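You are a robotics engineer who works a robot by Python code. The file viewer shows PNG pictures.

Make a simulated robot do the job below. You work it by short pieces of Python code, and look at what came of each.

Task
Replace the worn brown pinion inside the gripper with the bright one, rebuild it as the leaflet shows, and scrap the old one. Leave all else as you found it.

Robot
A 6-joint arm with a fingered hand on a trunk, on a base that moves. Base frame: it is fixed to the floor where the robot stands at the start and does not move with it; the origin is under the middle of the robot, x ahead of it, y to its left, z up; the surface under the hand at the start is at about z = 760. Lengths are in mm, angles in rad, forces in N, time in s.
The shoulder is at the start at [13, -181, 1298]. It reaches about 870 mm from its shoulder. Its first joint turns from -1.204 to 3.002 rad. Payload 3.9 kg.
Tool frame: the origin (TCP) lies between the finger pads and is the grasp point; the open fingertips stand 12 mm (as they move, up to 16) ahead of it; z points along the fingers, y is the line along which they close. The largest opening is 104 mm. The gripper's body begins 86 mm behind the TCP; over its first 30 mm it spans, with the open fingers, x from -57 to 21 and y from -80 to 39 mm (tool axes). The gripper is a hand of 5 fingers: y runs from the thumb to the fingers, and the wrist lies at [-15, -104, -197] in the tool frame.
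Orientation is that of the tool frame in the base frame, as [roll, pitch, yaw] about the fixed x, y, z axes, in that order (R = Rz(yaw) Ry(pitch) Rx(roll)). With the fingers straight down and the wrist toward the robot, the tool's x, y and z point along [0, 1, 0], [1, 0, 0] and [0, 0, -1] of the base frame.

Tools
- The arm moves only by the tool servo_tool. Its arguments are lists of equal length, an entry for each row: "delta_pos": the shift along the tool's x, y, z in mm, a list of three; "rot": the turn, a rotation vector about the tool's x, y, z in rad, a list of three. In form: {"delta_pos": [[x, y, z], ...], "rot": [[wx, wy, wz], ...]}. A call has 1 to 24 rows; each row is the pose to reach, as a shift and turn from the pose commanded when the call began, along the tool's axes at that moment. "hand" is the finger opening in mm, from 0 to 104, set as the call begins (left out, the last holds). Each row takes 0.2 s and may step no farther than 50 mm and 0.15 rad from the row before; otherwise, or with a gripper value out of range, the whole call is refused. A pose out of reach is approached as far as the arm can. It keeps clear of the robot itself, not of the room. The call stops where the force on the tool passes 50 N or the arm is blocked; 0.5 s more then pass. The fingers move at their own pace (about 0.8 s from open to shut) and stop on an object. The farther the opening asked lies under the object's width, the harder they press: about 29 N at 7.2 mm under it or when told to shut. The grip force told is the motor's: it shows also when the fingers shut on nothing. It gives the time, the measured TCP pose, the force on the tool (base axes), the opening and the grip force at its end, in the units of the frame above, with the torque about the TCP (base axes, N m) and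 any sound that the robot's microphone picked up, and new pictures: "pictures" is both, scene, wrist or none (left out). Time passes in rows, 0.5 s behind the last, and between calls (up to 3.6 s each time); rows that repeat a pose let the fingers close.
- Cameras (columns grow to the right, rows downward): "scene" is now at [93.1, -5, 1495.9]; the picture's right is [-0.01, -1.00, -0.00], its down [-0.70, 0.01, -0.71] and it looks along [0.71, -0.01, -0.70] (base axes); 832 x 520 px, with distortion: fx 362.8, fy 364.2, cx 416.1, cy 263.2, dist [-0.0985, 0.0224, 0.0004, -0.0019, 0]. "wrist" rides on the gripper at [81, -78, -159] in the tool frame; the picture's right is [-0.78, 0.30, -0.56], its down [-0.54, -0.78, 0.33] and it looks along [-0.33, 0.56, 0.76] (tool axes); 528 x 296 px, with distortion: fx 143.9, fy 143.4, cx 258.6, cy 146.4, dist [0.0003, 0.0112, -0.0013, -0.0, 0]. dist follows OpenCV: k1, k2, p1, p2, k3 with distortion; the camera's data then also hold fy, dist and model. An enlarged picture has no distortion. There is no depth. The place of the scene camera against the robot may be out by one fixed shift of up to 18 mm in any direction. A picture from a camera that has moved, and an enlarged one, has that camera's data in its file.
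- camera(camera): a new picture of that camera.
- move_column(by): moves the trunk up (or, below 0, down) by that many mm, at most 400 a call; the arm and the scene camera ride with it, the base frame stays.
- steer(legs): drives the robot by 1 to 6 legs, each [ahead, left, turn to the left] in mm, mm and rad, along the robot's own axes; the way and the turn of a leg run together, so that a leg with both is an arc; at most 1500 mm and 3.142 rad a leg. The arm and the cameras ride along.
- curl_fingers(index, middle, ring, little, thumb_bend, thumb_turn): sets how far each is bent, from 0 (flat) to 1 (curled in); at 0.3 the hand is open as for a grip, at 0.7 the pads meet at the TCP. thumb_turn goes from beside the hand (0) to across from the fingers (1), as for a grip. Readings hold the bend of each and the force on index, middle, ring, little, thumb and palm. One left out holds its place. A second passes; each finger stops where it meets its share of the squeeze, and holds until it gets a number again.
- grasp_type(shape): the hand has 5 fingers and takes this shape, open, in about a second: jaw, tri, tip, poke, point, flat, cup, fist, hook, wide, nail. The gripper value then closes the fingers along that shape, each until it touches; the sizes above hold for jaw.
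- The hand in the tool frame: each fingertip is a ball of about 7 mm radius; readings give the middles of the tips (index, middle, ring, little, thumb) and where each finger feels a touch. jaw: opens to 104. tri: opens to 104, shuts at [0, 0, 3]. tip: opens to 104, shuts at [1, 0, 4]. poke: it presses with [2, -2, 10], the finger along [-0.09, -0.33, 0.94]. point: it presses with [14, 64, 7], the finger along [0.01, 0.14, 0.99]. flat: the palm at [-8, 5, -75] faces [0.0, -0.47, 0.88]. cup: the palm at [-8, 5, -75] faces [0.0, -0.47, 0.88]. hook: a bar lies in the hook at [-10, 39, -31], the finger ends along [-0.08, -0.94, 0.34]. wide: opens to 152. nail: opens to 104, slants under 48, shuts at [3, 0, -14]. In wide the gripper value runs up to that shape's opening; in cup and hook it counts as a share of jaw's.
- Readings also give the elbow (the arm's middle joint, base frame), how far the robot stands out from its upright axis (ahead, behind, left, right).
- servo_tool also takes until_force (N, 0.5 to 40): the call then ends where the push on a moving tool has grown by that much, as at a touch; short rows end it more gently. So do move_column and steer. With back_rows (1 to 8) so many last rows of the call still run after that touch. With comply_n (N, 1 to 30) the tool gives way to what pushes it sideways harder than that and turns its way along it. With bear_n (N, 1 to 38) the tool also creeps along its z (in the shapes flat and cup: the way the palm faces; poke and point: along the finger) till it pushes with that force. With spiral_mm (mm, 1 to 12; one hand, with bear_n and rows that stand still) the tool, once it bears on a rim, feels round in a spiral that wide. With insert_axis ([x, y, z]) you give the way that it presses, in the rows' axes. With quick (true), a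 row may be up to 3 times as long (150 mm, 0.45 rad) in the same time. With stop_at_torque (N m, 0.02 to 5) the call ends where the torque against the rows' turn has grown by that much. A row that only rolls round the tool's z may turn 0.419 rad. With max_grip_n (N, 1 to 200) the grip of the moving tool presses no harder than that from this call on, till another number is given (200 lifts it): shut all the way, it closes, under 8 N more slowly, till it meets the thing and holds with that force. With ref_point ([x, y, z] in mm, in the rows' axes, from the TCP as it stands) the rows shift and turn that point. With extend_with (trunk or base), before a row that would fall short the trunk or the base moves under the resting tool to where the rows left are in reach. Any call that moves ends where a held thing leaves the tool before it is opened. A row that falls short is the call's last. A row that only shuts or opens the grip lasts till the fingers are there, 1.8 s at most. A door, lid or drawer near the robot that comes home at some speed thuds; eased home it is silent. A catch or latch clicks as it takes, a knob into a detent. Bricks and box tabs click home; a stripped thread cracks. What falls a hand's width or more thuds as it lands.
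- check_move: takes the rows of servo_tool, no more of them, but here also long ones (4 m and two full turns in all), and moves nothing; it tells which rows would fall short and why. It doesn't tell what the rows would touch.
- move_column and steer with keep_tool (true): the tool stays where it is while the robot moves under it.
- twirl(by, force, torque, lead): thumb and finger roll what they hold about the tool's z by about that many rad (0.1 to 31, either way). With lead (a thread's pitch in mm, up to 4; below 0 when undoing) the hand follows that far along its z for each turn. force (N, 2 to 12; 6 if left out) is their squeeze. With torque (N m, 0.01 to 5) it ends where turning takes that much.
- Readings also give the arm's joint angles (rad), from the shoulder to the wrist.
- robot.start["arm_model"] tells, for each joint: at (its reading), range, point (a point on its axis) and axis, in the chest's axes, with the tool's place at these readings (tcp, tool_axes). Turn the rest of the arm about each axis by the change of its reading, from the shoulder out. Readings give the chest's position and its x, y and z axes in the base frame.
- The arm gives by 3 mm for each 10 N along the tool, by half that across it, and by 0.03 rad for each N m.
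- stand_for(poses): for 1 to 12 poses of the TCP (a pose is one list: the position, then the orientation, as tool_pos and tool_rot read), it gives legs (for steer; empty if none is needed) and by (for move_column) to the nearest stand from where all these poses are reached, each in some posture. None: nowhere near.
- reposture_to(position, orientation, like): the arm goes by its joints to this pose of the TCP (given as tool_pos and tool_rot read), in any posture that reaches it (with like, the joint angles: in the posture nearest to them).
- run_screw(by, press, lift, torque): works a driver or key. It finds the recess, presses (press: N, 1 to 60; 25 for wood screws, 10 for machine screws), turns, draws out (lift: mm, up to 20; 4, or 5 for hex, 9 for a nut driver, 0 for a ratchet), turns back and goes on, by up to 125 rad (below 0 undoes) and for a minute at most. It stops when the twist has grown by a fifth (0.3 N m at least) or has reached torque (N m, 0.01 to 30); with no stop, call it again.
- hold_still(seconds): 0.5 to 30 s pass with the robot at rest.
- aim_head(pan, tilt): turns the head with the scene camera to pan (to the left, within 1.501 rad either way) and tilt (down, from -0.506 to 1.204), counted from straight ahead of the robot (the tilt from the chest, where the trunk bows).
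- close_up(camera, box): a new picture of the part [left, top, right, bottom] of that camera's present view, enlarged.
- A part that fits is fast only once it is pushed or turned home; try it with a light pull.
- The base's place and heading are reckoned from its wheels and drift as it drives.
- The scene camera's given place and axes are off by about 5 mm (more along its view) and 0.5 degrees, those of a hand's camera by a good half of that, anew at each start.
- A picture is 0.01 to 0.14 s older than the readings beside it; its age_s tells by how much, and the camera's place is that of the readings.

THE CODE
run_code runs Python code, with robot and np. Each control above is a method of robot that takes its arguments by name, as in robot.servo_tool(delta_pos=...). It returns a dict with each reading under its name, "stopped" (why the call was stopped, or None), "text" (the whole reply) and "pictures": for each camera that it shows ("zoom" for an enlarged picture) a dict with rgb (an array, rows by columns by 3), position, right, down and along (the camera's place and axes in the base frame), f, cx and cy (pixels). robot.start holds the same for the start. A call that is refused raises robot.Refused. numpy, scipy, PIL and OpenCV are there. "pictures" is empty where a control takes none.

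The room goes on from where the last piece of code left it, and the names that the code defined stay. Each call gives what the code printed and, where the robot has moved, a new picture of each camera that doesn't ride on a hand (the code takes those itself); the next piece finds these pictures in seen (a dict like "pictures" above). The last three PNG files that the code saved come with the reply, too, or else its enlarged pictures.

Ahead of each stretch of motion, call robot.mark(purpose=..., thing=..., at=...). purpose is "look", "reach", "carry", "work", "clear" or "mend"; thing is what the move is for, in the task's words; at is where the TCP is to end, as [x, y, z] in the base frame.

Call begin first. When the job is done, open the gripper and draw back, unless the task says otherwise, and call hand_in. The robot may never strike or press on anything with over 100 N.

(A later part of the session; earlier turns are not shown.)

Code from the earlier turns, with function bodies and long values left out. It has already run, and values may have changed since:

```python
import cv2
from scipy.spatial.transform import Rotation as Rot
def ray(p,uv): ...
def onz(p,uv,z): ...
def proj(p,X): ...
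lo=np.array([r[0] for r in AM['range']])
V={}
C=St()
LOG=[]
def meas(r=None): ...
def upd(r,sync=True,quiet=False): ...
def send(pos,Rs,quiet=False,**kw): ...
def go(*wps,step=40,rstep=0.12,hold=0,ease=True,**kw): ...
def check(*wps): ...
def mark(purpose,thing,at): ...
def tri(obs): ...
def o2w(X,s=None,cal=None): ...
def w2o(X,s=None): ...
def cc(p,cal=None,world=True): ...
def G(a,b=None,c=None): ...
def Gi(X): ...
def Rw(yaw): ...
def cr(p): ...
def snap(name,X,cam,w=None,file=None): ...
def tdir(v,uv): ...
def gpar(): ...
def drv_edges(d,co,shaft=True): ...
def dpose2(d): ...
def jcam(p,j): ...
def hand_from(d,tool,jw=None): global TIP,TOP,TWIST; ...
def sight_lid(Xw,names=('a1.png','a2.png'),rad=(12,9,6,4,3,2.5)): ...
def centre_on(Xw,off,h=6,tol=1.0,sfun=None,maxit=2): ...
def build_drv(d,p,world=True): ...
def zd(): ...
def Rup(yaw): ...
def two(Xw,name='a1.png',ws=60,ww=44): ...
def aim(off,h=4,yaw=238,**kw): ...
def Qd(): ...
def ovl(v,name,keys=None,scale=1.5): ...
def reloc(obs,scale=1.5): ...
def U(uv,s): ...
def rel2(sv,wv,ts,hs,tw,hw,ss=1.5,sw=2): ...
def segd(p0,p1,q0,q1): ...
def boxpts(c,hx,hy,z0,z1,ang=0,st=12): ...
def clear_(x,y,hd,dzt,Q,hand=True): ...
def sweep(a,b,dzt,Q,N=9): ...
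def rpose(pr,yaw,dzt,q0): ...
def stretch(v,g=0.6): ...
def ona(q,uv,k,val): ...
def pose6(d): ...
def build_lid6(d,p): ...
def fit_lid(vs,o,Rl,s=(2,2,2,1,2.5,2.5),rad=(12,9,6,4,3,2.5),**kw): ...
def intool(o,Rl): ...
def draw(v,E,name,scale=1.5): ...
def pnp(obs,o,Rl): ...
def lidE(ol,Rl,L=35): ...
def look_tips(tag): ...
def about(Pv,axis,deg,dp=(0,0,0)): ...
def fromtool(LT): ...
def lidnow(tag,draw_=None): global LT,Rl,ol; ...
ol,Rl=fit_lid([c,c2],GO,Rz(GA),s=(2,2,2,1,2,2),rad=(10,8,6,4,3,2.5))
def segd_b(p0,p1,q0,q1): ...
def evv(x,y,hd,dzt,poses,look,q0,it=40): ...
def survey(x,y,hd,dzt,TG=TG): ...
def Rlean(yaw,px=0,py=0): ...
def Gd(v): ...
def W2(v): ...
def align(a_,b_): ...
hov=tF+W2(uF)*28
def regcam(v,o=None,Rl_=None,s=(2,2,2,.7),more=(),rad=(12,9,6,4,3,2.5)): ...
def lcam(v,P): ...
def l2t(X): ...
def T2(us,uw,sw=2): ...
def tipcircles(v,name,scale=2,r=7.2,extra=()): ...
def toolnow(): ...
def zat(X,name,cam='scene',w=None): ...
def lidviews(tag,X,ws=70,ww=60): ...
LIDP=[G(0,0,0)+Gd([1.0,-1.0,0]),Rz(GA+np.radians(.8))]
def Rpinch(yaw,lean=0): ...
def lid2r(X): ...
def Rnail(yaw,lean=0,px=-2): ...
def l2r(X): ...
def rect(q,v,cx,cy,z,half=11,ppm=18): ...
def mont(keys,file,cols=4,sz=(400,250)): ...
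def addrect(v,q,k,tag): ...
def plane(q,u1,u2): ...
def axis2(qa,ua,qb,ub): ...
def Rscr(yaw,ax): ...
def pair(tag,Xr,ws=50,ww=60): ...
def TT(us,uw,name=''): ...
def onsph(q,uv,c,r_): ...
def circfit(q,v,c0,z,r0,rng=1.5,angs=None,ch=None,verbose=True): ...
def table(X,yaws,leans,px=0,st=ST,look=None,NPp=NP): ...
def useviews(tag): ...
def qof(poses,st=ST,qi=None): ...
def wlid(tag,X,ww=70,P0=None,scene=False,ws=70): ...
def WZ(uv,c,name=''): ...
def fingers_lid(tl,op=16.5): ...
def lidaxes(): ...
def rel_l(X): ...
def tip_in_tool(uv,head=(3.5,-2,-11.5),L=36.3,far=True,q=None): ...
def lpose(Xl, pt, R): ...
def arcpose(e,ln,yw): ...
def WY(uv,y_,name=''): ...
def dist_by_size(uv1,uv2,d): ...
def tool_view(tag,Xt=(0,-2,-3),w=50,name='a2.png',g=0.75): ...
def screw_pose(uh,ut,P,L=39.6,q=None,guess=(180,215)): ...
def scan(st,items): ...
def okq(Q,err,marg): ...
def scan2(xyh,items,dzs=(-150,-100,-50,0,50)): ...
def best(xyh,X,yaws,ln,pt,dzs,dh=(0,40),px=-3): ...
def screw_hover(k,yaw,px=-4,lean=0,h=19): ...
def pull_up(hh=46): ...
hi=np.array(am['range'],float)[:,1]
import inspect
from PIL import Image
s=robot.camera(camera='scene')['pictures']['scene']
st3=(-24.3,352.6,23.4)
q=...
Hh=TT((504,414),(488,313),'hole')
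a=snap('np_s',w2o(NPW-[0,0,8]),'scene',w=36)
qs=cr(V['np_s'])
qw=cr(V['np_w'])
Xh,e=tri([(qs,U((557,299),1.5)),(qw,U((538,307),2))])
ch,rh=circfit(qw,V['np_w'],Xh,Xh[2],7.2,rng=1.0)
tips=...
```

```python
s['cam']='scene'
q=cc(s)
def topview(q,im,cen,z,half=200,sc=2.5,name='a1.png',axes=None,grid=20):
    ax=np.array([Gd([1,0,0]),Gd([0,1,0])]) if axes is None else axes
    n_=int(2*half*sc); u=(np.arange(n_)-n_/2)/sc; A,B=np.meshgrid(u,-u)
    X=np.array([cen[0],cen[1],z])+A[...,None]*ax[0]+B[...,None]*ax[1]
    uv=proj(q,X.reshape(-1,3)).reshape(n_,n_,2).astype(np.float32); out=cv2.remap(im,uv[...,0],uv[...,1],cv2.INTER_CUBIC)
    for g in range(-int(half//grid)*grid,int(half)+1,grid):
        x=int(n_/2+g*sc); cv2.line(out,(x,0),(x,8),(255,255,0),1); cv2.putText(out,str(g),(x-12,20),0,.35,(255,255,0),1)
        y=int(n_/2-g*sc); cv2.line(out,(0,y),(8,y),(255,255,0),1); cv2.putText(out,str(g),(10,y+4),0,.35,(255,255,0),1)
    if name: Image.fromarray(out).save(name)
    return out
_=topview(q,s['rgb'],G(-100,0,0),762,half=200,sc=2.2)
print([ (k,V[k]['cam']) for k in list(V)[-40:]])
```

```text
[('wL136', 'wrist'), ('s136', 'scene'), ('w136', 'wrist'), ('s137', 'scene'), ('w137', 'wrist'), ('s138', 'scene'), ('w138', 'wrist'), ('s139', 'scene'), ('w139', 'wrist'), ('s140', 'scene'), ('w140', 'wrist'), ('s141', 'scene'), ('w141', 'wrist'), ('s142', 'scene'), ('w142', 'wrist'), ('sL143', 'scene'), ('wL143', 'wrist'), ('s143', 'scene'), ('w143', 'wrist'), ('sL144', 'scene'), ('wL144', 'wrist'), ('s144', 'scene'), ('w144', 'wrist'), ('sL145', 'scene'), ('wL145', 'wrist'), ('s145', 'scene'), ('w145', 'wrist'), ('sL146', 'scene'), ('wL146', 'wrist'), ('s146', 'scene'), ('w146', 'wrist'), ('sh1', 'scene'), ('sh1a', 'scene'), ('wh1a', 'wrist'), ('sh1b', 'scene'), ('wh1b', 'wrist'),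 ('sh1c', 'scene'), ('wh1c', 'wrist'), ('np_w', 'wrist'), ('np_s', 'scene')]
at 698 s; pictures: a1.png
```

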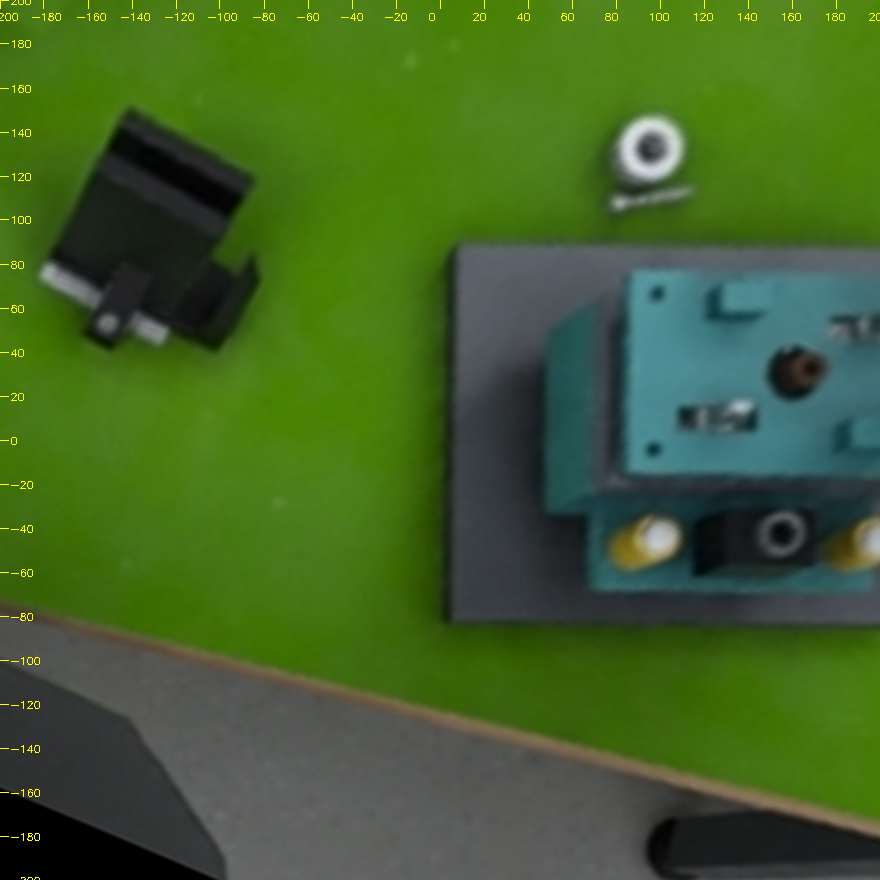

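```python
print('lo',lo.round(2),'hi',hi.round(2))
def rep(nm,Xw,Rw_,dzt,q0=(.0,.8,0,1.6,1.0,-1.2,-0.5),st=None):
    st=st3 if st is None else st
    Q,err,marg,sv,vis,el=evv(*st,dzt,[(np.array(Xw,float),Rw_)],[np.array(Xw)-[0,0,5]],np.array([q0],float),it=80)
    print('%-8s'%nm,dzt,'err %.1f marg %.2f sv %.0f vis %.0f'%(err[0],marg[0],sv[0],vis[0]),Q[0].round(2),clear_(*st,dzt,Q[0],hand=False)); return Q[0]
for dzt in (-70,-30,10,30,50):
    rep('lid',G(-6,0,1),Rlean(122.7,0,0),dzt)
    rep('lid6',G(-6,0,1),Rlean(122.7,0,6),dzt)
    rep('lid up',G(-6,0,45),Rlean(122.7,0,0),dzt)
    rep('lid upL',G(-146,-15,45),Rlean(122.7,0,0),dzt)
    rep('park',G(-146,-15,-81),Rlean(122.7,0,0),dzt)
    rep('park-6',G(-146,-15,-81),Rlean(122.7,0,-6),dzt)
    print()
```

```text
lo [-1.15 -0.4   0.    0.03 -2.86 -2.01 -3.  ] hi [2.97 2.57 0.   2.51 2.86 2.01 3.  ]
lid      -70 err 78.7 marg 0.32 sv 13 vis -11 [-0.5   1.29  0.    2.19  0.9  -0.71  0.42] {'grip': 61}
lid6     -70 err 76.2 marg 0.39 sv 4 vis -10 [-0.56  1.44  0.    2.12  1.14 -0.52  0.37] {'grip': 57}
lid up   -70 err 59.1 marg 0.30 sv 1 vis 5 [-0.41  1.38  0.    2.22  0.84 -0.88  0.59] {}
lid upL  -70 err 35.6 marg 0.00 sv 0 vis -9 [-0.6   1.14  0.    2.51  0.34 -1.08  0.85] {}
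park     -70 err 0.0 marg 0.24 sv 59 vis 7 [-0.45  0.4   0.    2.28  0.29 -1.09  0.11] {'A': 82, 'grip': 24}
park-6   -70 err 0.0 marg 0.23 sv 63 vis 4 [-0.43  0.26  0.    2.28  0.14 -1.14 -0.02] {'A': 74, 'grip': 37}

lid      -30 err 6.9 marg 0.38 sv 0 vis -2 [-0.77  1.41  0.    2.02  0.4  -0.42  0.92] {'grip': 72}
lid6     -30 err 10.1 marg 0.36 sv 1 vis 12 [-0.79  1.47  0.    1.98  0.56 -0.28  0.88] {'grip': 68}
lid up   -30 err 73.9 marg 0.33 sv 13 vis -13 [-0.51  1.3   0.    2.18  0.91 -0.71  0.43] {}
lid upL  -30 err 0.0 marg 0.02 sv 28 vis -4 [-0.47  0.67  0.    2.49  0.37 -1.23  0.39] {}
park     -30 err 0.0 marg 0.37 sv 75 vis 8 [-0.44  0.32  0.    2.14  0.28 -1.    0.01] {'A': 82, 'grip': 24}
park-6   -30 err 0.0 marg 0.37 sv 78 vis 3 [-0.43  0.2   0.    2.14  0.13 -1.02 -0.07] {'A': 74, 'grip': 37}

lid      10 err 0.0 marg 0.53 sv 49 vis 4 [-0.51  1.    0.    1.98  0.68 -0.67  0.3 ] {'grip': 76}
lid6     10 err 0.0 marg 0.57 sv 46 vis 17 [-0.52  1.08  0.    1.94  0.89 -0.59  0.25] {'grip': 74}
lid up   10 err 6.3 marg 0.39 sv 0 vis -3 [-0.76  1.41  0.    2.03  0.43 -0.43  0.89] {}
lid upL  10 err 0.0 marg 0.14 sv 45 vis 1 [-0.45  0.49  0.    2.38  0.33 -1.2   0.21] {}
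park     10 err 0.0 marg 0.51 sv 85 vis 11 [-0.42  0.26  0.    2.    0.28 -0.91 -0.07] {'A': 82, 'grip': 24}
park-6   10 err 0.0 marg 0.52 sv 88 vis 2 [-0.42  0.17  0.    2.    0.12 -0.91 -0.12] {'A': 74, 'grip': 37}

lid      30 err 0.0 marg 0.58 sv 64 vis 6 [-0.45  0.9   0.    1.93  0.69 -0.71  0.19] {'grip': 76}
lid6     30 err 0.0 marg 0.62 sv 56 vis 17 [-0.45  0.97  0.    1.89  0.9  -0.65  0.13] {'grip': 74}
lid up   30 err 0.0 marg 0.49 sv 25 vis 3 [-0.62  1.19  0.    2.03  0.62 -0.57  0.53] {}
lid upL  30 err 0.0 marg 0.19 sv 53 vis 1 [-0.45  0.44  0.    2.32  0.31 -1.16  0.15] {}
park     30 err 0.0 marg 0.58 sv 86 vis 10 [-0.41  0.24  0.    1.93  0.28 -0.86 -0.11] {'A': 82, 'grip': 24}
park-6   30 err 0.0 marg 0.55 sv 88 vis 2 [-0.41  0.15  0.    1.93  0.12 -0.85 -0.14] {'A': 74, 'grip': 37}

lid      50 err 0.0 marg 0.64 sv 68 vis 8 [-0.41  0.82  0.    1.87  0.7  -0.72  0.09] {'grip': 76}
lid6     50 err 0.0 marg 0.68 sv 59 vis 17 [-0.4   0.88  0.    1.84  0.9  -0.68  0.03] {'grip': 74}
lid up   50 err 0.0 marg 0.52 sv 46 vis 4 [-0.52  1.03  0.    1.99  0.68 -0.66  0.33] {}
lid upL  50 err 0.0 marg 0.25 sv 60 vis 2 [-0.45  0.39  0.    2.27  0.3  -1.12  0.1 ] {}
park     50 err 0.0 marg 0.62 sv 85 vis 9 [-0.39  0.22  0.    1.86  0.29 -0.81 -0.14] {'A': 82, 'grip': 24}
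park-6   50 err 0.0 marg 0.54 sv 86 vis 1 [-0.39  0.14  0.    1.85  0.12 -0.79 -0.15] {'A': 74, 'grip': 37}
at 698 s; pictures: none, as the robot has not moved
```

```python
v=V['wL146']; Pw=regcam(v); ql=lcam(v,Pw)
ax_=np.array([[1.,0,0],[0,1,0]])
a_=topview(ql,v['rgb'],(0,-45),-5,half=70,sc=6,name=None,axes=ax_,grid=10)
v2=V['sL146']; Ps=regcam(v2,s=(2,2,.05,.7)); ql2=lcam(v2,Ps)
b_=topview(ql2,v2['rgb'],(0,-45),-5,half=70,sc=6,name=None,axes=ax_,grid=10)
Image.fromarray(np.hstack([a_,b_])).save('a1.png'); print(Pw[0],Ps[0],LIDP[0])
```

```text
n [498] med 0.18 x=465.93(0.19) y=112.42(0.26) z=852.69(0.40) yaw=-58.30(0.15)
n [610] med 0.44 x=466.00(0.07) y=111.41(0.08) z=852.32(0.05) yaw=-58.20(0.08)
[465.93 112.42 852.69] [466.   111.41 852.32] [466.   111.7  852.33]
at 698 s; pictures: a1.png
```

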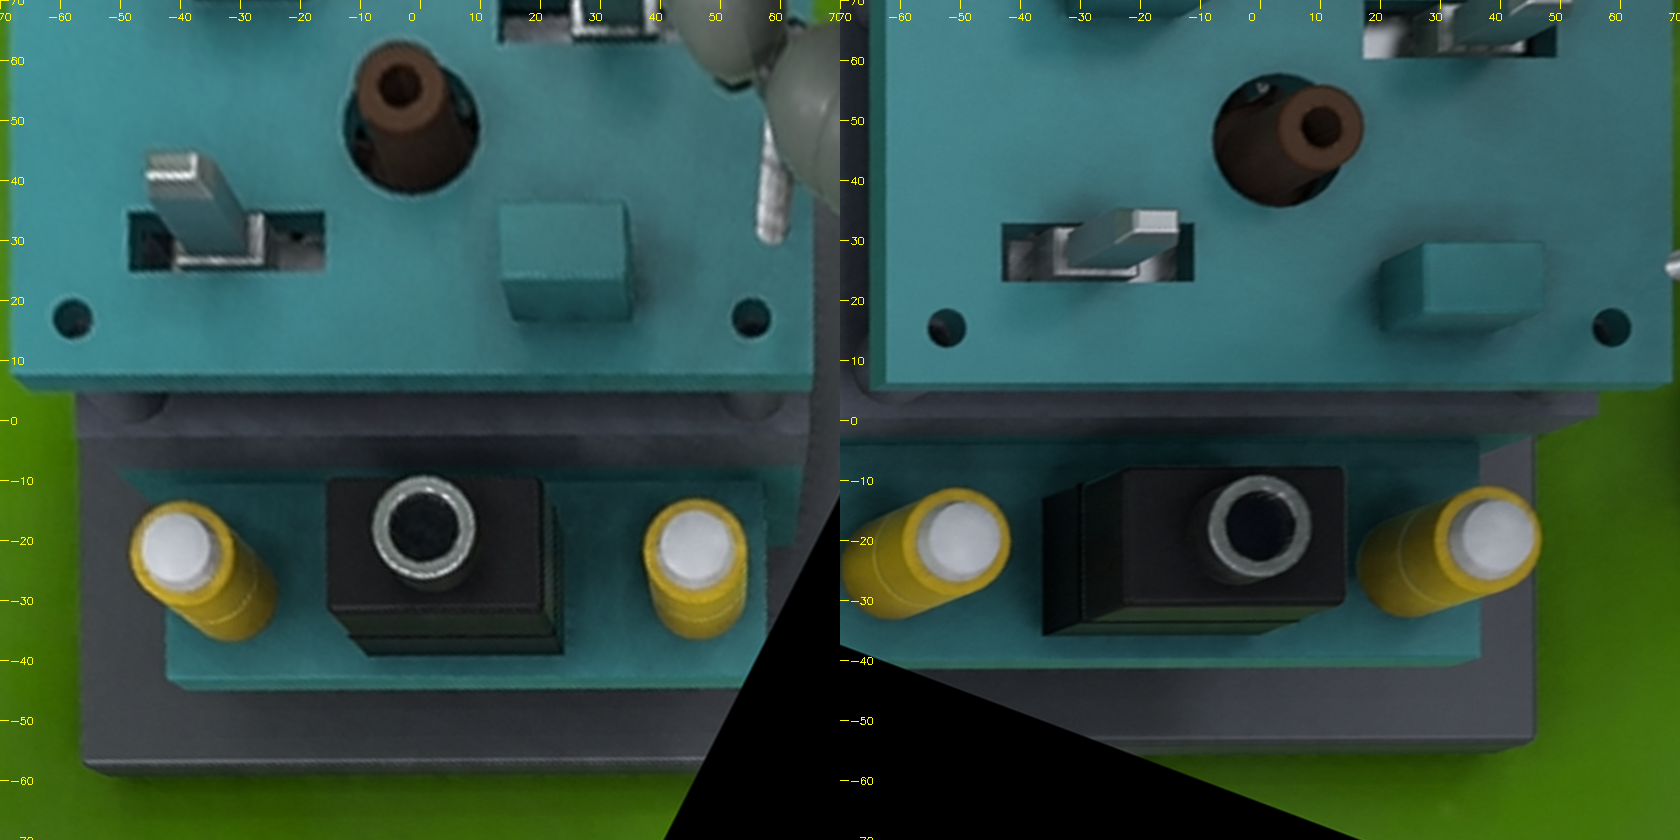

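```python
mark('clear','lid screw',C.p+[-30,0,45])
r=go((C.p,),(C.p+[-3,0,12],),(C.p+[-30,0,45],),step=14,hand=20)
a=snap('sh1d',Hh+[0,0,8],'scene',w=30); ovl(a,'a1.png',keys=['x'])
Rl=Rw(121.8); hov=w2o(G(-8,1,40))
mark('reach','gripper lid',hov)
r=upd(robot.move_column(by=203)); print(r['text'].split('trunk')[1][:45])
check((np.array([600,150,960.]),Rw(108)),(hov+[0,0,8],Rl),(hov,Rl))
```

```text
t 700.5 pos [786.7 198.8 847.3] rpy [-175.9    -5.67   89.67] F [-0.3, 0.5, -0.1] M [0.0, 0.02, -0.02] w 19.4 gf 0.0 ff [0.3, 0.1, 0.0, 0.0, 0.0, 0.0] stop None
   > joints allow a turn about the tool's z of: [0.873, -0.698]
   > stops so far: 2
Traceback (most recent call last):
  File "code323", line 3, in <module>
    a=snap('sh1d',Hh+[0,0,8],'scene',w=30); ovl(a,'a1.png',keys=['x'])
  File "code93", line 18, in snap
    z=zat(X,file,cam,w); z['stand']=C.stand; z['pid']=cam[0]+str(np.round(z['position'],1).tolist()); V[name]=z; return z
  File "code204", line 9, in zat
    z=_zat0(X,name,cam,w); z['tool']=toolnow(); return z
  File "code21", line 6, in zat
    z=zoom([l,t,l+w,t+h],name,cam); z['tool']=meas(); z['tips']=tips(C.r); z['cam']=cam; return z
                                                                ~~~~^^^^^
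TypeError: 'list' object is not callable
at 701 s; pictures: scene, 1869_zoom.png
```

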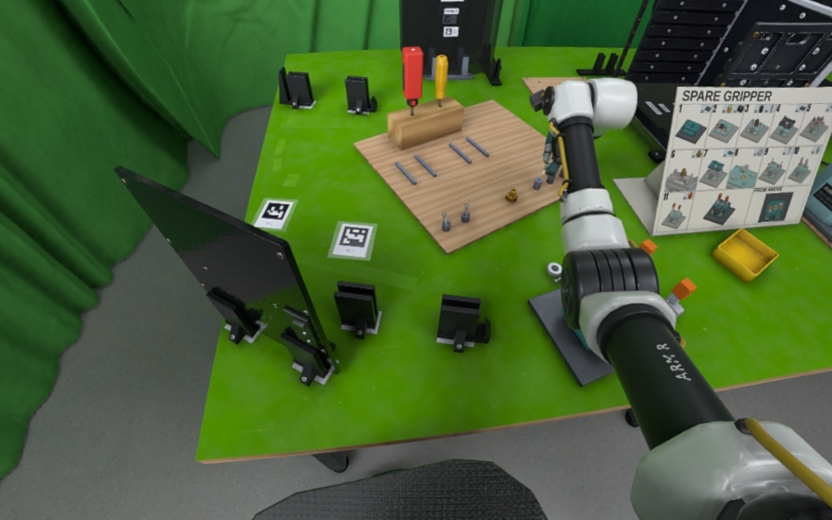

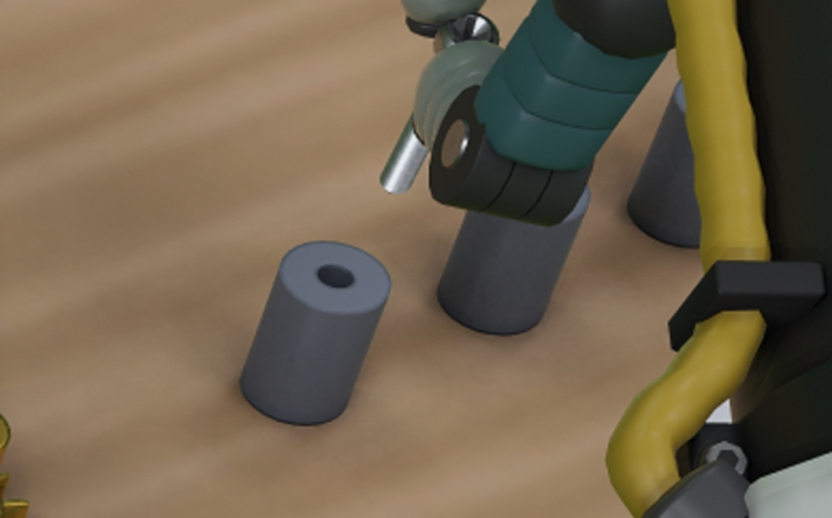

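```python
TOOTHPX=tips
def tips(r):
    p,R=meas(r); return np.array([p+R@np.array(t,float) for t in r['fingertips']])
print(C.r['text'])
p_,R_=meas()
pair('h1e',p_+R_@np.array([0,5,5.]),ws=40,ww=70)
```

```text
time_s: 700.5
tool_pos: [786.7, 198.8, 847.3]
tool_rot: [-3.07, -0.099, 1.565]
force: [-0.3, 0.5, -0.1]
moment: [0.0, 0.02, -0.02]
grip_width: 19.4
grasp_force: 0.0
shape: nail
bend: [0.72, 0.93, 0.95, 0.96, 0.5, 1.0]
finger forces: [0.3, 0.1, 0.0, 0.0, 0.0, 0.0]
fingertips: [[3.7, 17.0, -13.3], [-8.2, -3.8, -47.3], [-25.5, -7.6, -55.1], [-37.2, -7.6, -62.0], [2.3, -18.2, -15.4]]
joint angles: [1.059, 0.361, 0.0, 0.96, 0.216, -1.337, 0.188]
elbow: [391.3, 186.1, 977.3]
joints allow a turn about the tool's z of: [0.873, -0.698]
trunk travel left (down, up): [-245.0, 213.0]
robot x, y, heading: [-3.4, 353.5, 0.376]
stands out: [741.0, 297.0, 284.0, 509.0]
chest position: [1.3, 350.3, 1138.7]
chest axes: [[0.9239, 0.3623, -0.1228], [-0.3647, 0.9311, 0.0031], [0.1155, 0.0419, 0.9924]]
head pan, tilt: [-0.201, 0.798]
stops so far: 2
at 701 s; pictures: a1.png, a2.png
```

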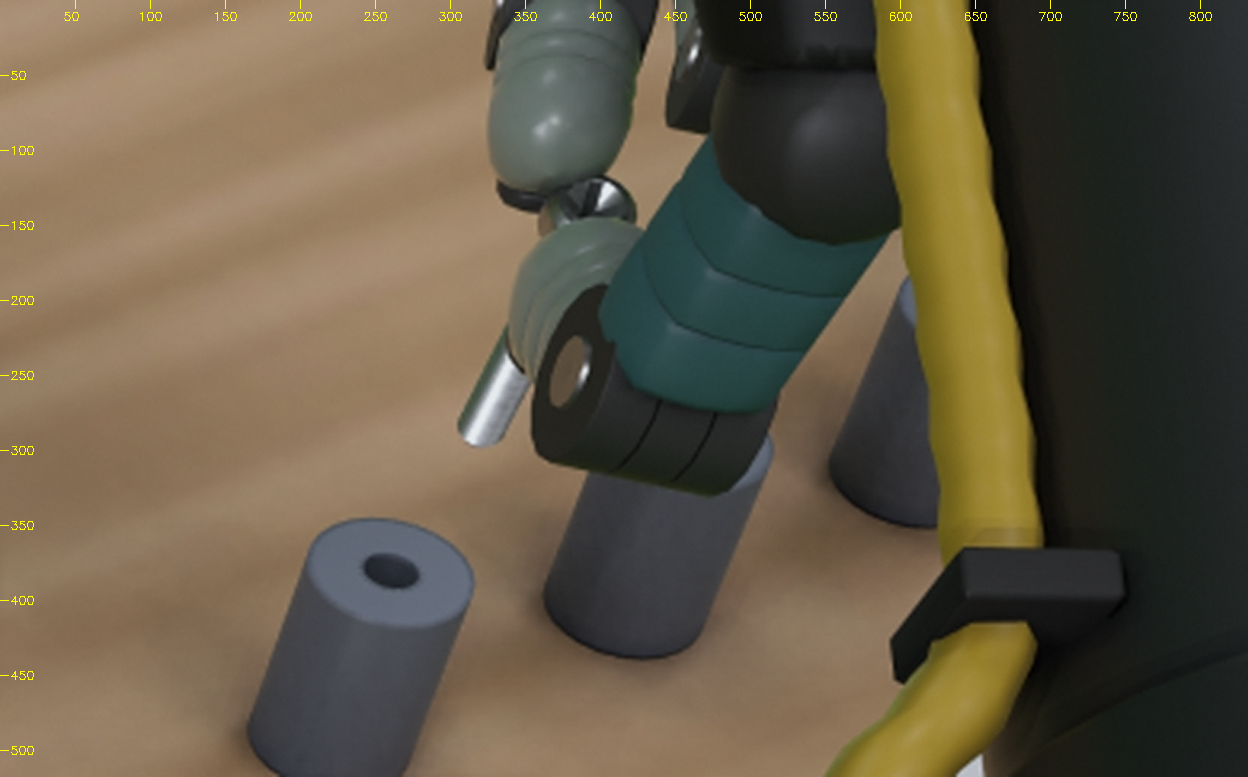

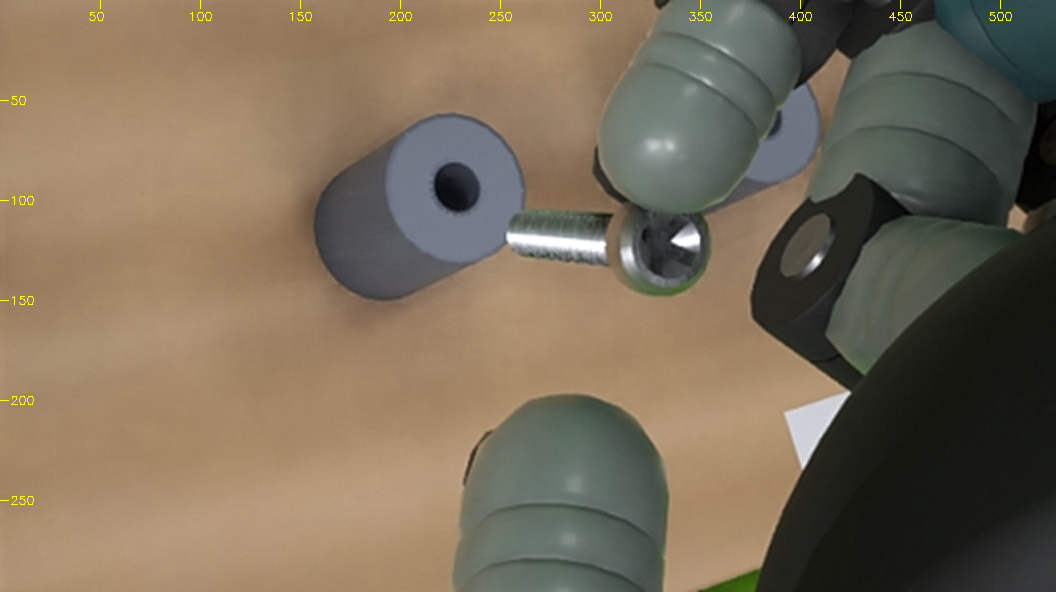

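```python
Hh=TT((391,571),(457,187),'hole'); Tp=TT((481,432),(527,235),'tip'); Hd=TT((597,197),(668,243),'head')
ax=(Tp-Hd); print(np.linalg.norm(ax)); ax/=np.linalg.norm(ax); print(ax)
print(axis2(C.qs,(U((481,432),1.5),U((597,197),1.5)),C.qw,(U((527,235),2),U((668,243),2))))
```

```text
hole [819.1 195.8 792.5] tool [-7.2 35.8 50.8] err 0.3
tip [805.5 195.5 821.8] tool [-4.6 20.1 22.6] err 0.3
head [795.5 195.7 858.5] tool [ -0.9   7.5 -13.1] err 0.0
38.1004882472392
[ 0.26 -0.   -0.96]
[ 0.26  0.   -0.97]
at 701 s; pictures: none, as the robot has not moved
```

```python
C.p,C.R=meas()
w1=about(Tp,[0,1,0],3,Hh+[-0.3,0,3.0]-Tp)
wl=(w1[0]+[6,0,-21],w1[1]); print(w1[0],wl[0])
t=check(w1,wl)
if 'every row' in t:
    mark('mend','lid screw',wl[0])
    r=go(w1,step=12,rstep=0.05)
    print(r['joint angles'])
    pair('h1f',Hh+[0,0,12],ws=34,ww=55)
```

```text
[801.35 199.09 821.96] [807.35 199.09 800.96]
every row is in reach
t 701.8 pos [802.5 198.8 821.4] rpy [-172.92   -5.44   89.38] F [-0.4, -0.7, -0.1] M [0.02, 0.03, 0.01] w 20.5 gf 0.2 ff [0.3, 0.0, 0.1, 0.0, 0.0, 0.1] stop None
   > joints allow a turn about the tool's z of: [0.524, -0.175]
   > stops so far: 2
[1.201, 0.339, 0.0, 0.632, 0.187, -1.203, 0.129]
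at 702 s; pictures: scene, a1.png, a2.png
```

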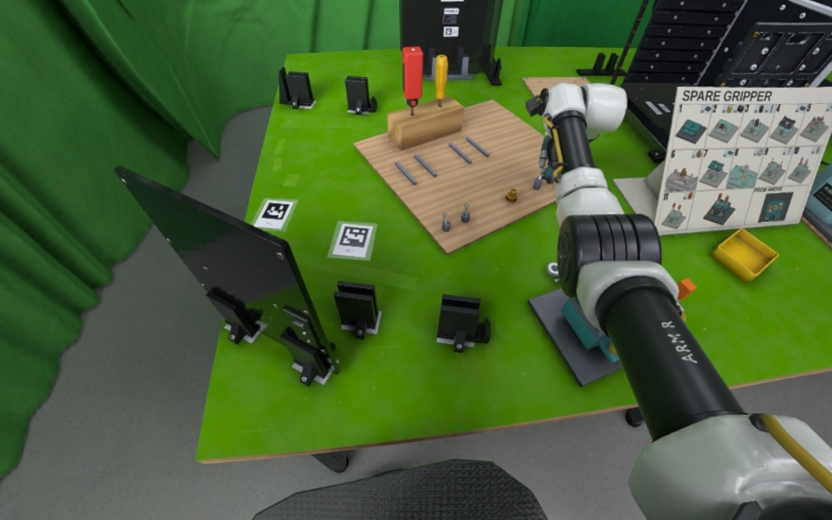

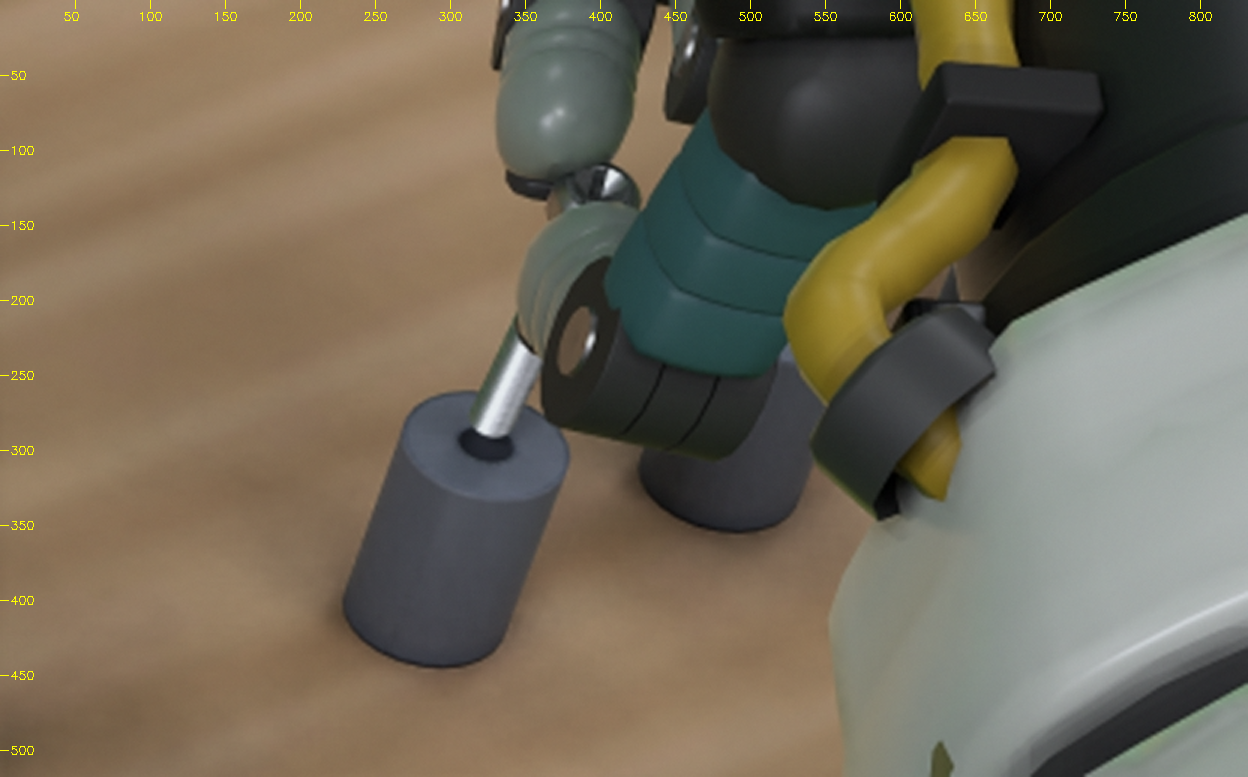

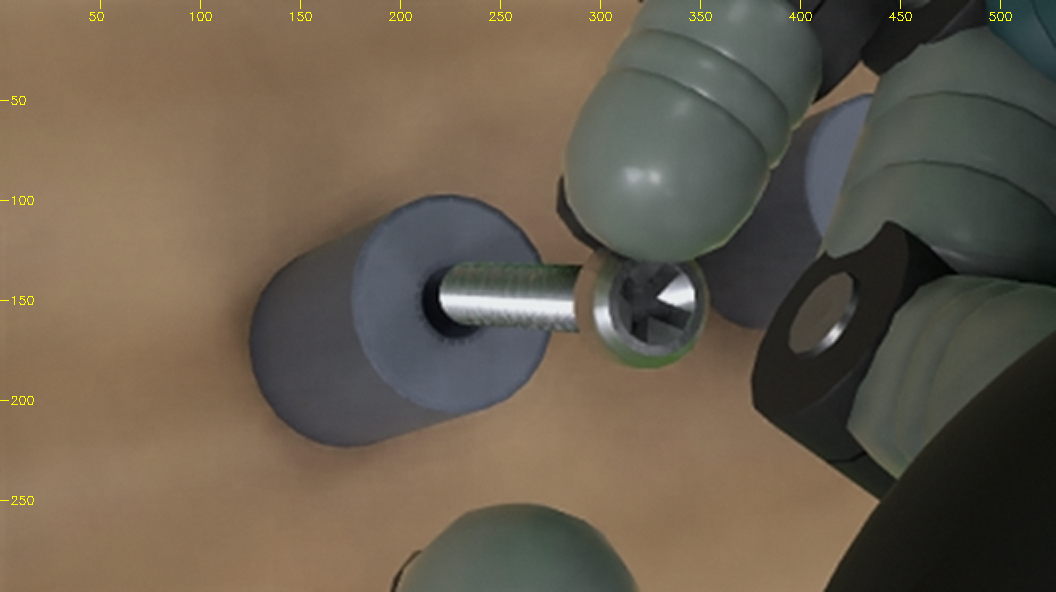

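```python
Hh=TT((486,443),(455,302),'hole'); Tp=TT((494,423),(464,294),'tip'); d=Tp-Hh; print(d)
if np.hypot(d[0],d[1])<1.6:
    A_=C.p+[-d[0]-0.2,-d[1],-d[2]+0.6]; B_=A_+[0.3,0,-4.5]; C_=B_+[2.4,0,-5]; D_=C_+[2.6,0,-5]; E_=D_+[1.5,0,-6]
    t=check((A_,),(D_,),(E_,))
    if 'every row' in t:
        mark('mend','lid screw',E_)
        r=send([A_,A_+[0.1,0,-1.6],B_,(B_+C_)/2,C_,D_,E_],[C.R]*7)
        r=send([E_]*3,[C.R]*3,hand=44)
        pair('h1g',Hh+[0,0,12],ws=34,ww=65)
```

```text
hole [821.1 196.4 790.8] tool [-7.  22.  26.9] err 0.7
tip [821.2 196.6 793.4] tool [-6.6 21.7 24.4] err 1.0
[0.05 0.16 2.63]
every row is in reach
t 703.8 pos [810.4 198.5 800. ] rpy [-173.03   -5.44   89.5 ] F [0.3, 0.5, -0.4] M [-0.04, 0.02, 0.0] w 20.5 gf 0.1 ff [0.1, 0.1, 0.1, 0.0, 0.0, 0.0] stop None
   > joints allow a turn about the tool's z of: [0.175, 0.0]
   > stops so far: 2
t 705.3 pos [810.3 198.5 800. ] rpy [-173.03   -5.44   89.38] F [-0.2, -0.6, -0.7] M [0.0, 0.01, 0.0] w 42.6 gf 0.0 ff [0.0, 0.0, 0.1, 0.0, 0.0, 0.0] stop None
   > mean force: [-0.08, 0.13, 0.03]
   > joints allow a turn about the tool's z of: [0.175, 0.0]
   > stops so far: 2
at 705 s; pictures: scene, a1.png, a2.png
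```

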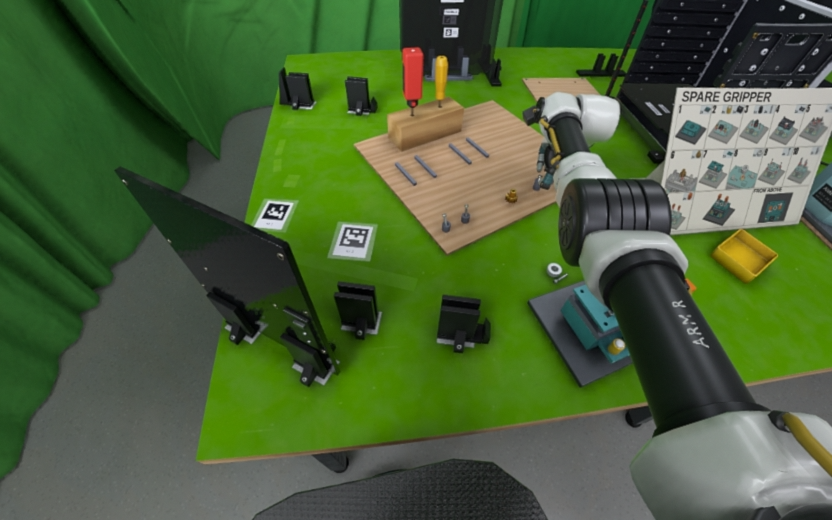

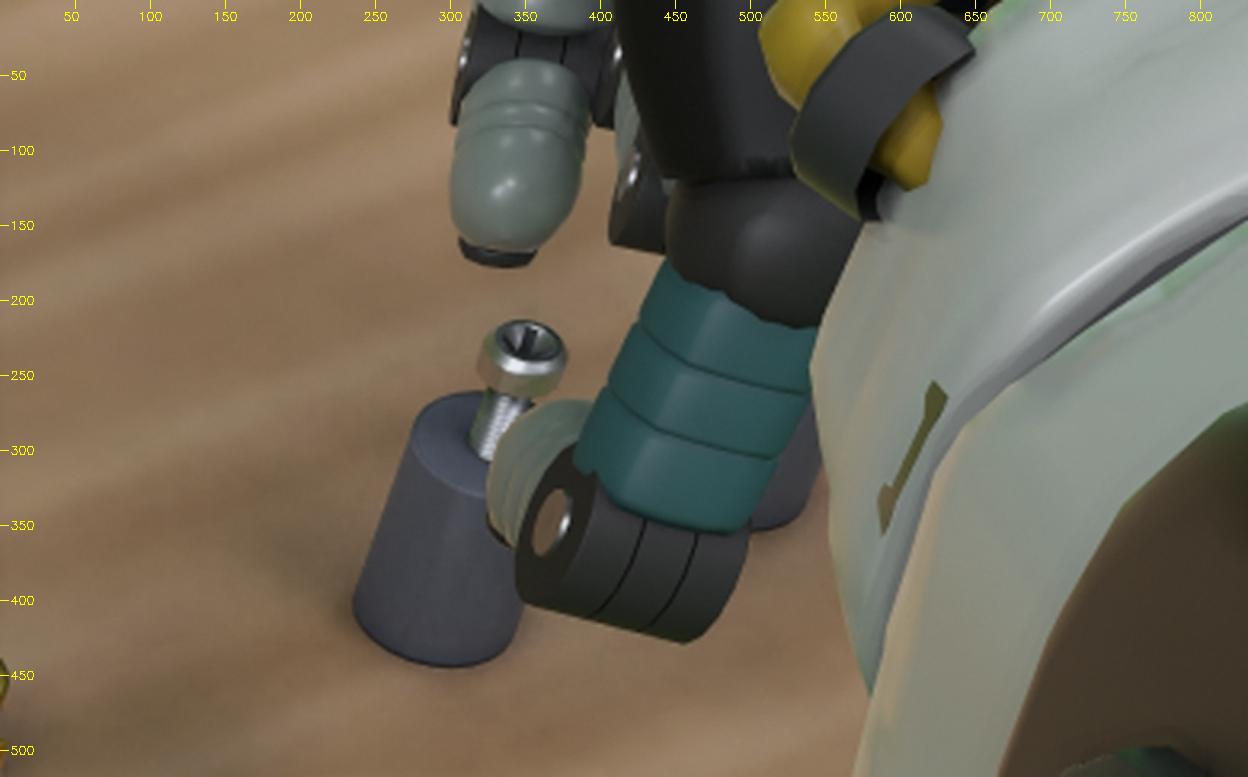

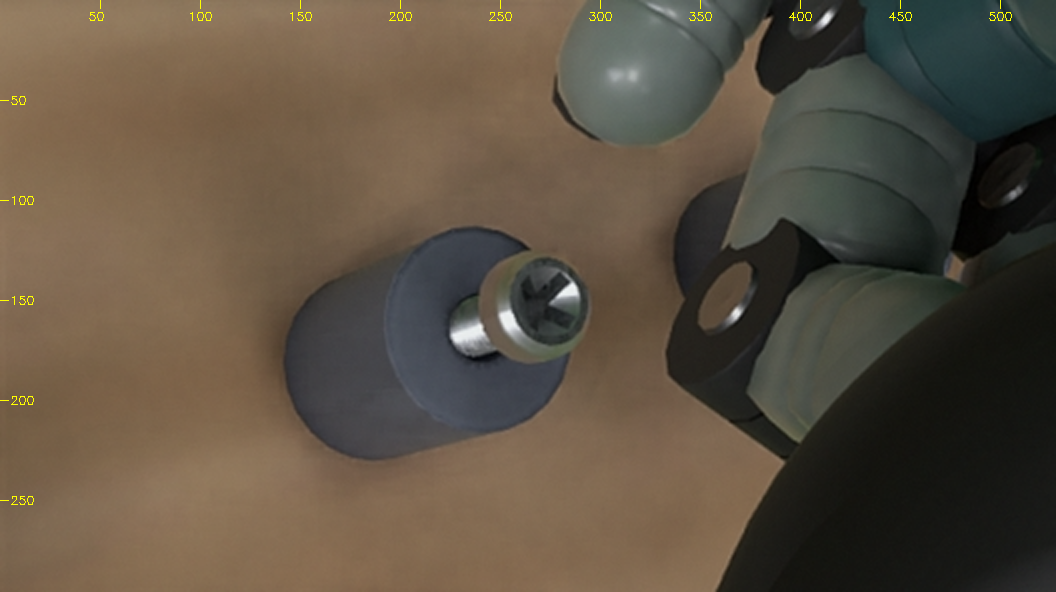

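```python
SH1=TT((527,342),(550,300),'head top'); SH1w=o2w(SH1)
mark('clear','lid screw',C.p+[-25,0,45])
r=go((C.p+[-2,0,22],),(C.p+[-25,0,45],),step=25)
Rl=Rw(121.8); hov=w2o(G(-8,1,40))
mark('reach','gripper lid',hov)
r=upd(robot.move_column(by=203)); print([l for l in r['text'].split('\n') if 'trunk' in l])
check((np.array([600,150,960.]),Rw(108)),(hov+[0,0,8],Rl),(hov,Rl))
```

```text
head top [821.3 196.  804.6] tool [-2.   9.2 -6.9] err 0.3
t 706.4 pos [782.8 198.3 845.5] rpy [-173.09   -5.44   89.44] F [-0.2, 0.0, 0.4] M [-0.03, -0.02, 0.01] w 42.7 gf 0.1 ff [0.0, 0.0, 0.0, 0.0, 0.1, 0.0] stop None
   > joints allow a turn about the tool's z of: [0.873, -0.524]
   > stops so far: 2
t 709.5 pos [ 785.2  199.  1045.5] rpy [-173.15   -5.67   89.55] F [0.1, -0.3, 1.4] M [-0.04, 0.0, 0.02] w 42.7 gf 0.0 ff [0.0, 0.0, 0.0, 0.0, 0.0, 0.0] stop None
   > stops so far: 2
['trunk travel left (down, up): [-448.0, 10.0]']
every row is in reach
at 709 s; pictures: scene
```

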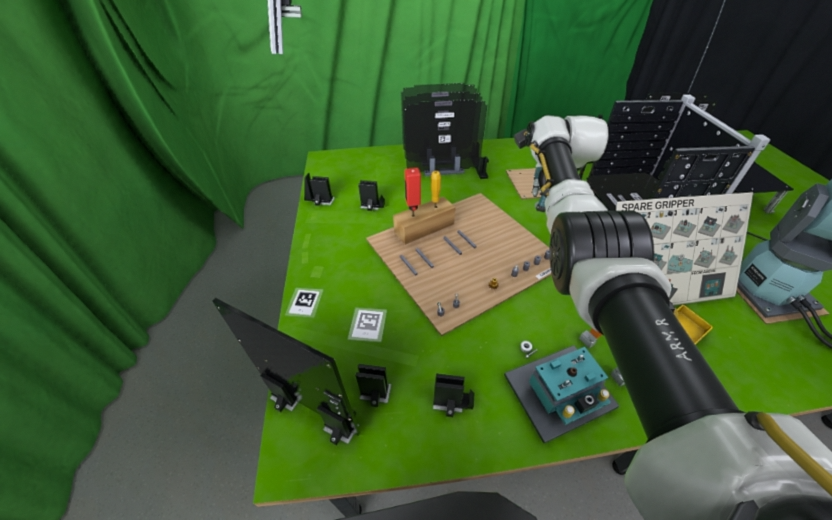

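```python
A_=snap('sL150',w2o(G(0,0,0)),'scene',w=139); Ps=regcam(A_,s=(2,2,.05,.7)); print(Ps[0])
B_=snap('sP150',w2o(G(-140,-15,-88)),'scene',w=139)
r=upd(robot.grasp_type(shape='tri'))
r=go((np.array([600,150,960.]),Rw(108)),(hov+[0,0,8],Rl),(hov,Rl),step=42,hand=88,max_grip_n=200)
print(r['fingertips'],r['joint angles'])
lidviews('151',G(-8,0,10),ws=100,ww=190); print(C.tl[0],Rot.from_matrix(C.tl[1]).as_euler('xyz',degrees=True))
```

```text
n [611] med 0.49 x=466.11(0.07) y=111.56(0.08) z=852.32(0.05) yaw=-58.19(0.08)
[466.11 111.56 852.32]
t 710.4 pos [ 785.7  199.2 1048. ] rpy [-173.21   -5.61   89.44] F [-0.3, -0.6, -0.3] M [0.0, 0.02, 0.01] w 95.0 gf 0.1 ff [0.0, 0.1, 0.0, 0.0, 0.0, 0.0] stop None
   > stops so far: 2
t 713.9 pos [471.3 104.2 892.2] rpy [-179.79    0.11  119.52] F [-0.2, -1.5, 0.3] M [-0.01, -0.01, -0.01] w 89.6 gf 0.1 ff [0.1, 0.0, 0.1, 0.1, 0.0, 0.0] stop None
   > joints allow a turn about the tool's z of: [2.094, -1.745]
   > stops so far: 2
[[8.3, 51.1, 4.8], [-8.8, 50.7, 4.1], [-25.5, -7.6, -55.1], [-35.6, -8.6, -61.8], [1.0, -52.4, 2.5]] [-0.492, 0.976, 0.0, 1.991, 0.651, -0.719, 0.316]
n [376] med 0.35 x=466.11(0.09) y=111.54(0.09) z=852.33(0.05) yaw=-58.32(0.13)
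n [401] med 0.28 x=465.04(0.27) y=112.71(0.13) z=852.56(0.54) yaw=-58.21(0.20)
[-9.72 -2.04 38.81] [-179.73    0.08  179.64]
at 714 s; pictures: scene, a1.png, a2.png
```

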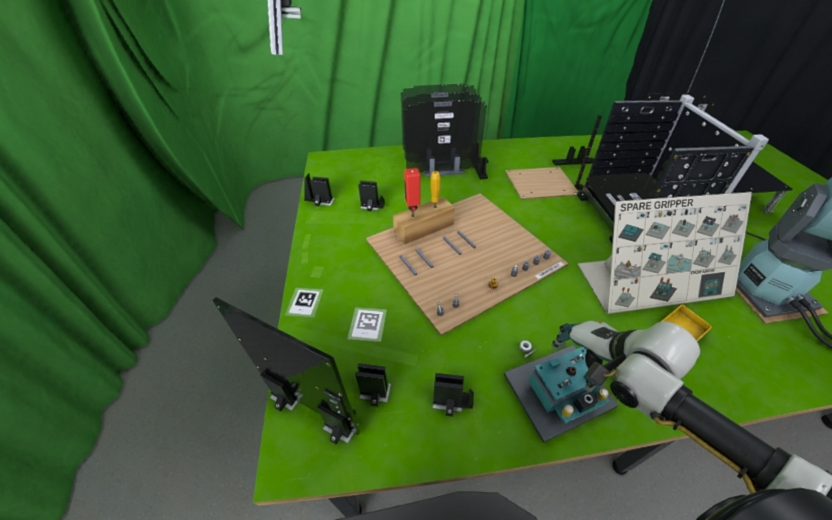

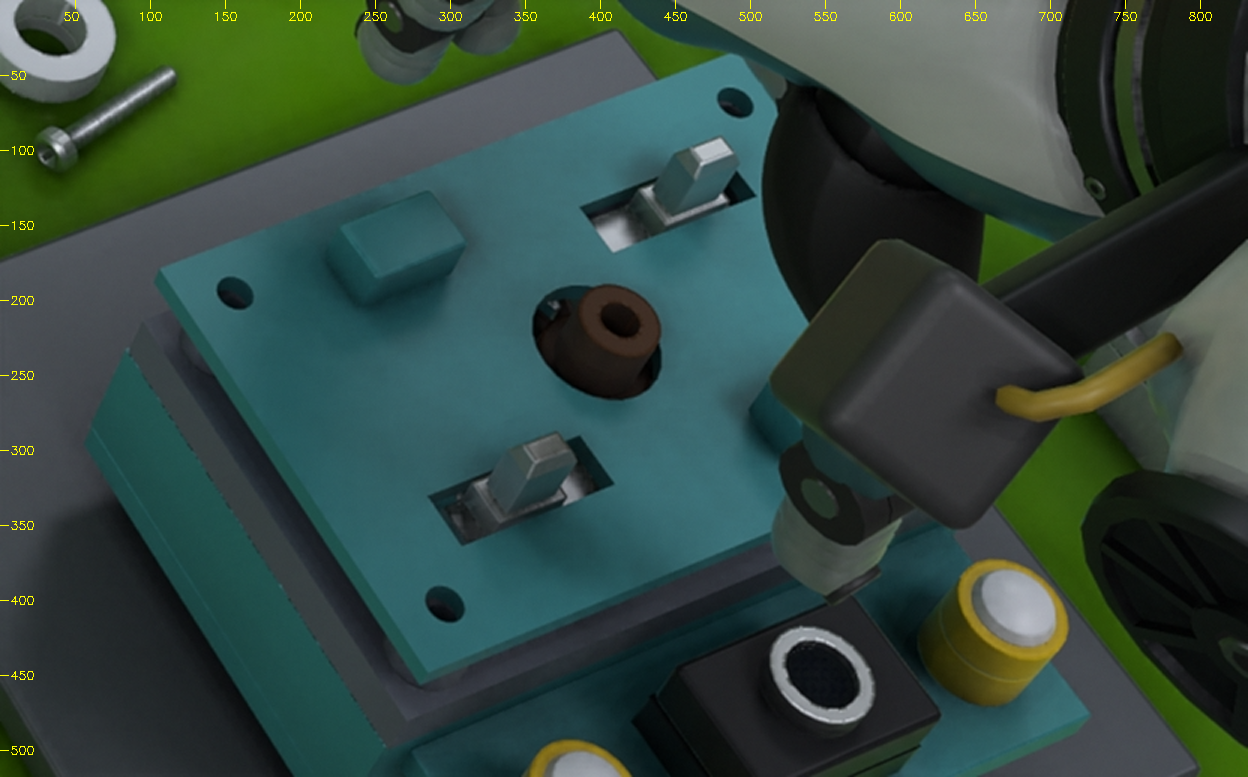

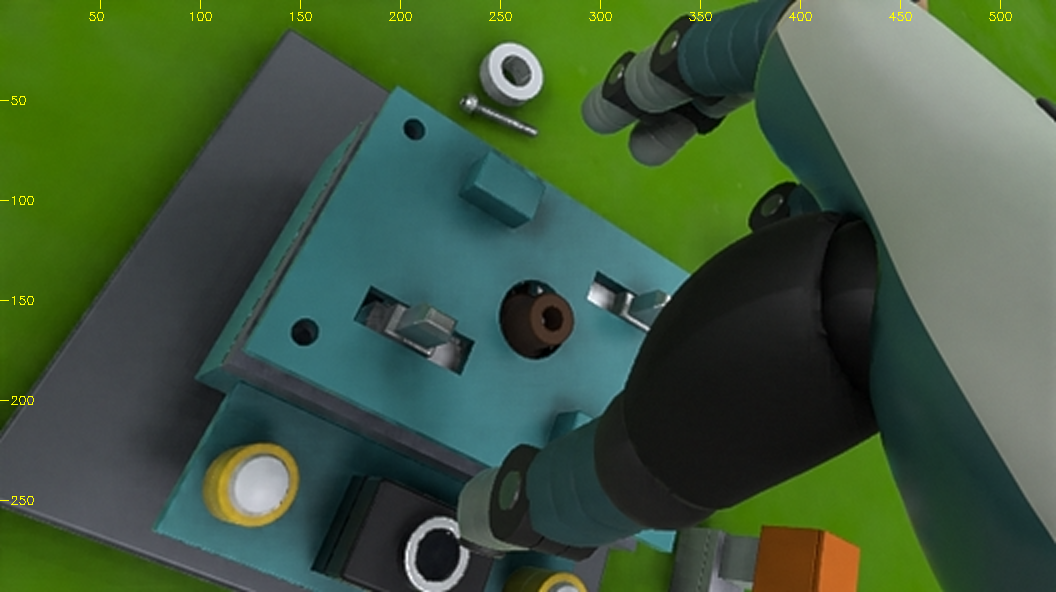

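```python
def drawtips(tag,name='a1.png',ids=(0,1,4),rad=7.0):
    ims=[]
    for q,k,s_ in ((C.qs,'s',1.25),(C.qw,'w',2)):
        im=cv2.resize(V[k+tag]['rgb'],None,fx=s_,fy=s_,interpolation=cv2.INTER_CUBIC)
        for i in ids:
            X=C.tl[0]+C.tl[1]@np.array(C.r['fingertips'][i]); u=(proj(q,X)+.5)*s_-.5
            rr=np.linalg.norm((proj(q,X+rad*np.array(q['right']))+.5)*s_-.5-u); cv2.circle(im,tuple(int(round(x)) for x in u),int(round(rr)),(255,0,255),1)
        ims.append(im)
    Wd=max(i.shape[1] for i in ims); Image.fromarray(np.vstack([np.pad(i,((0,0),(0,Wd-i.shape[1]),(0,0))) for i in ims])).save(name)
drawtips('151')
```

```text
at 714 s; pictures: a1.png
```

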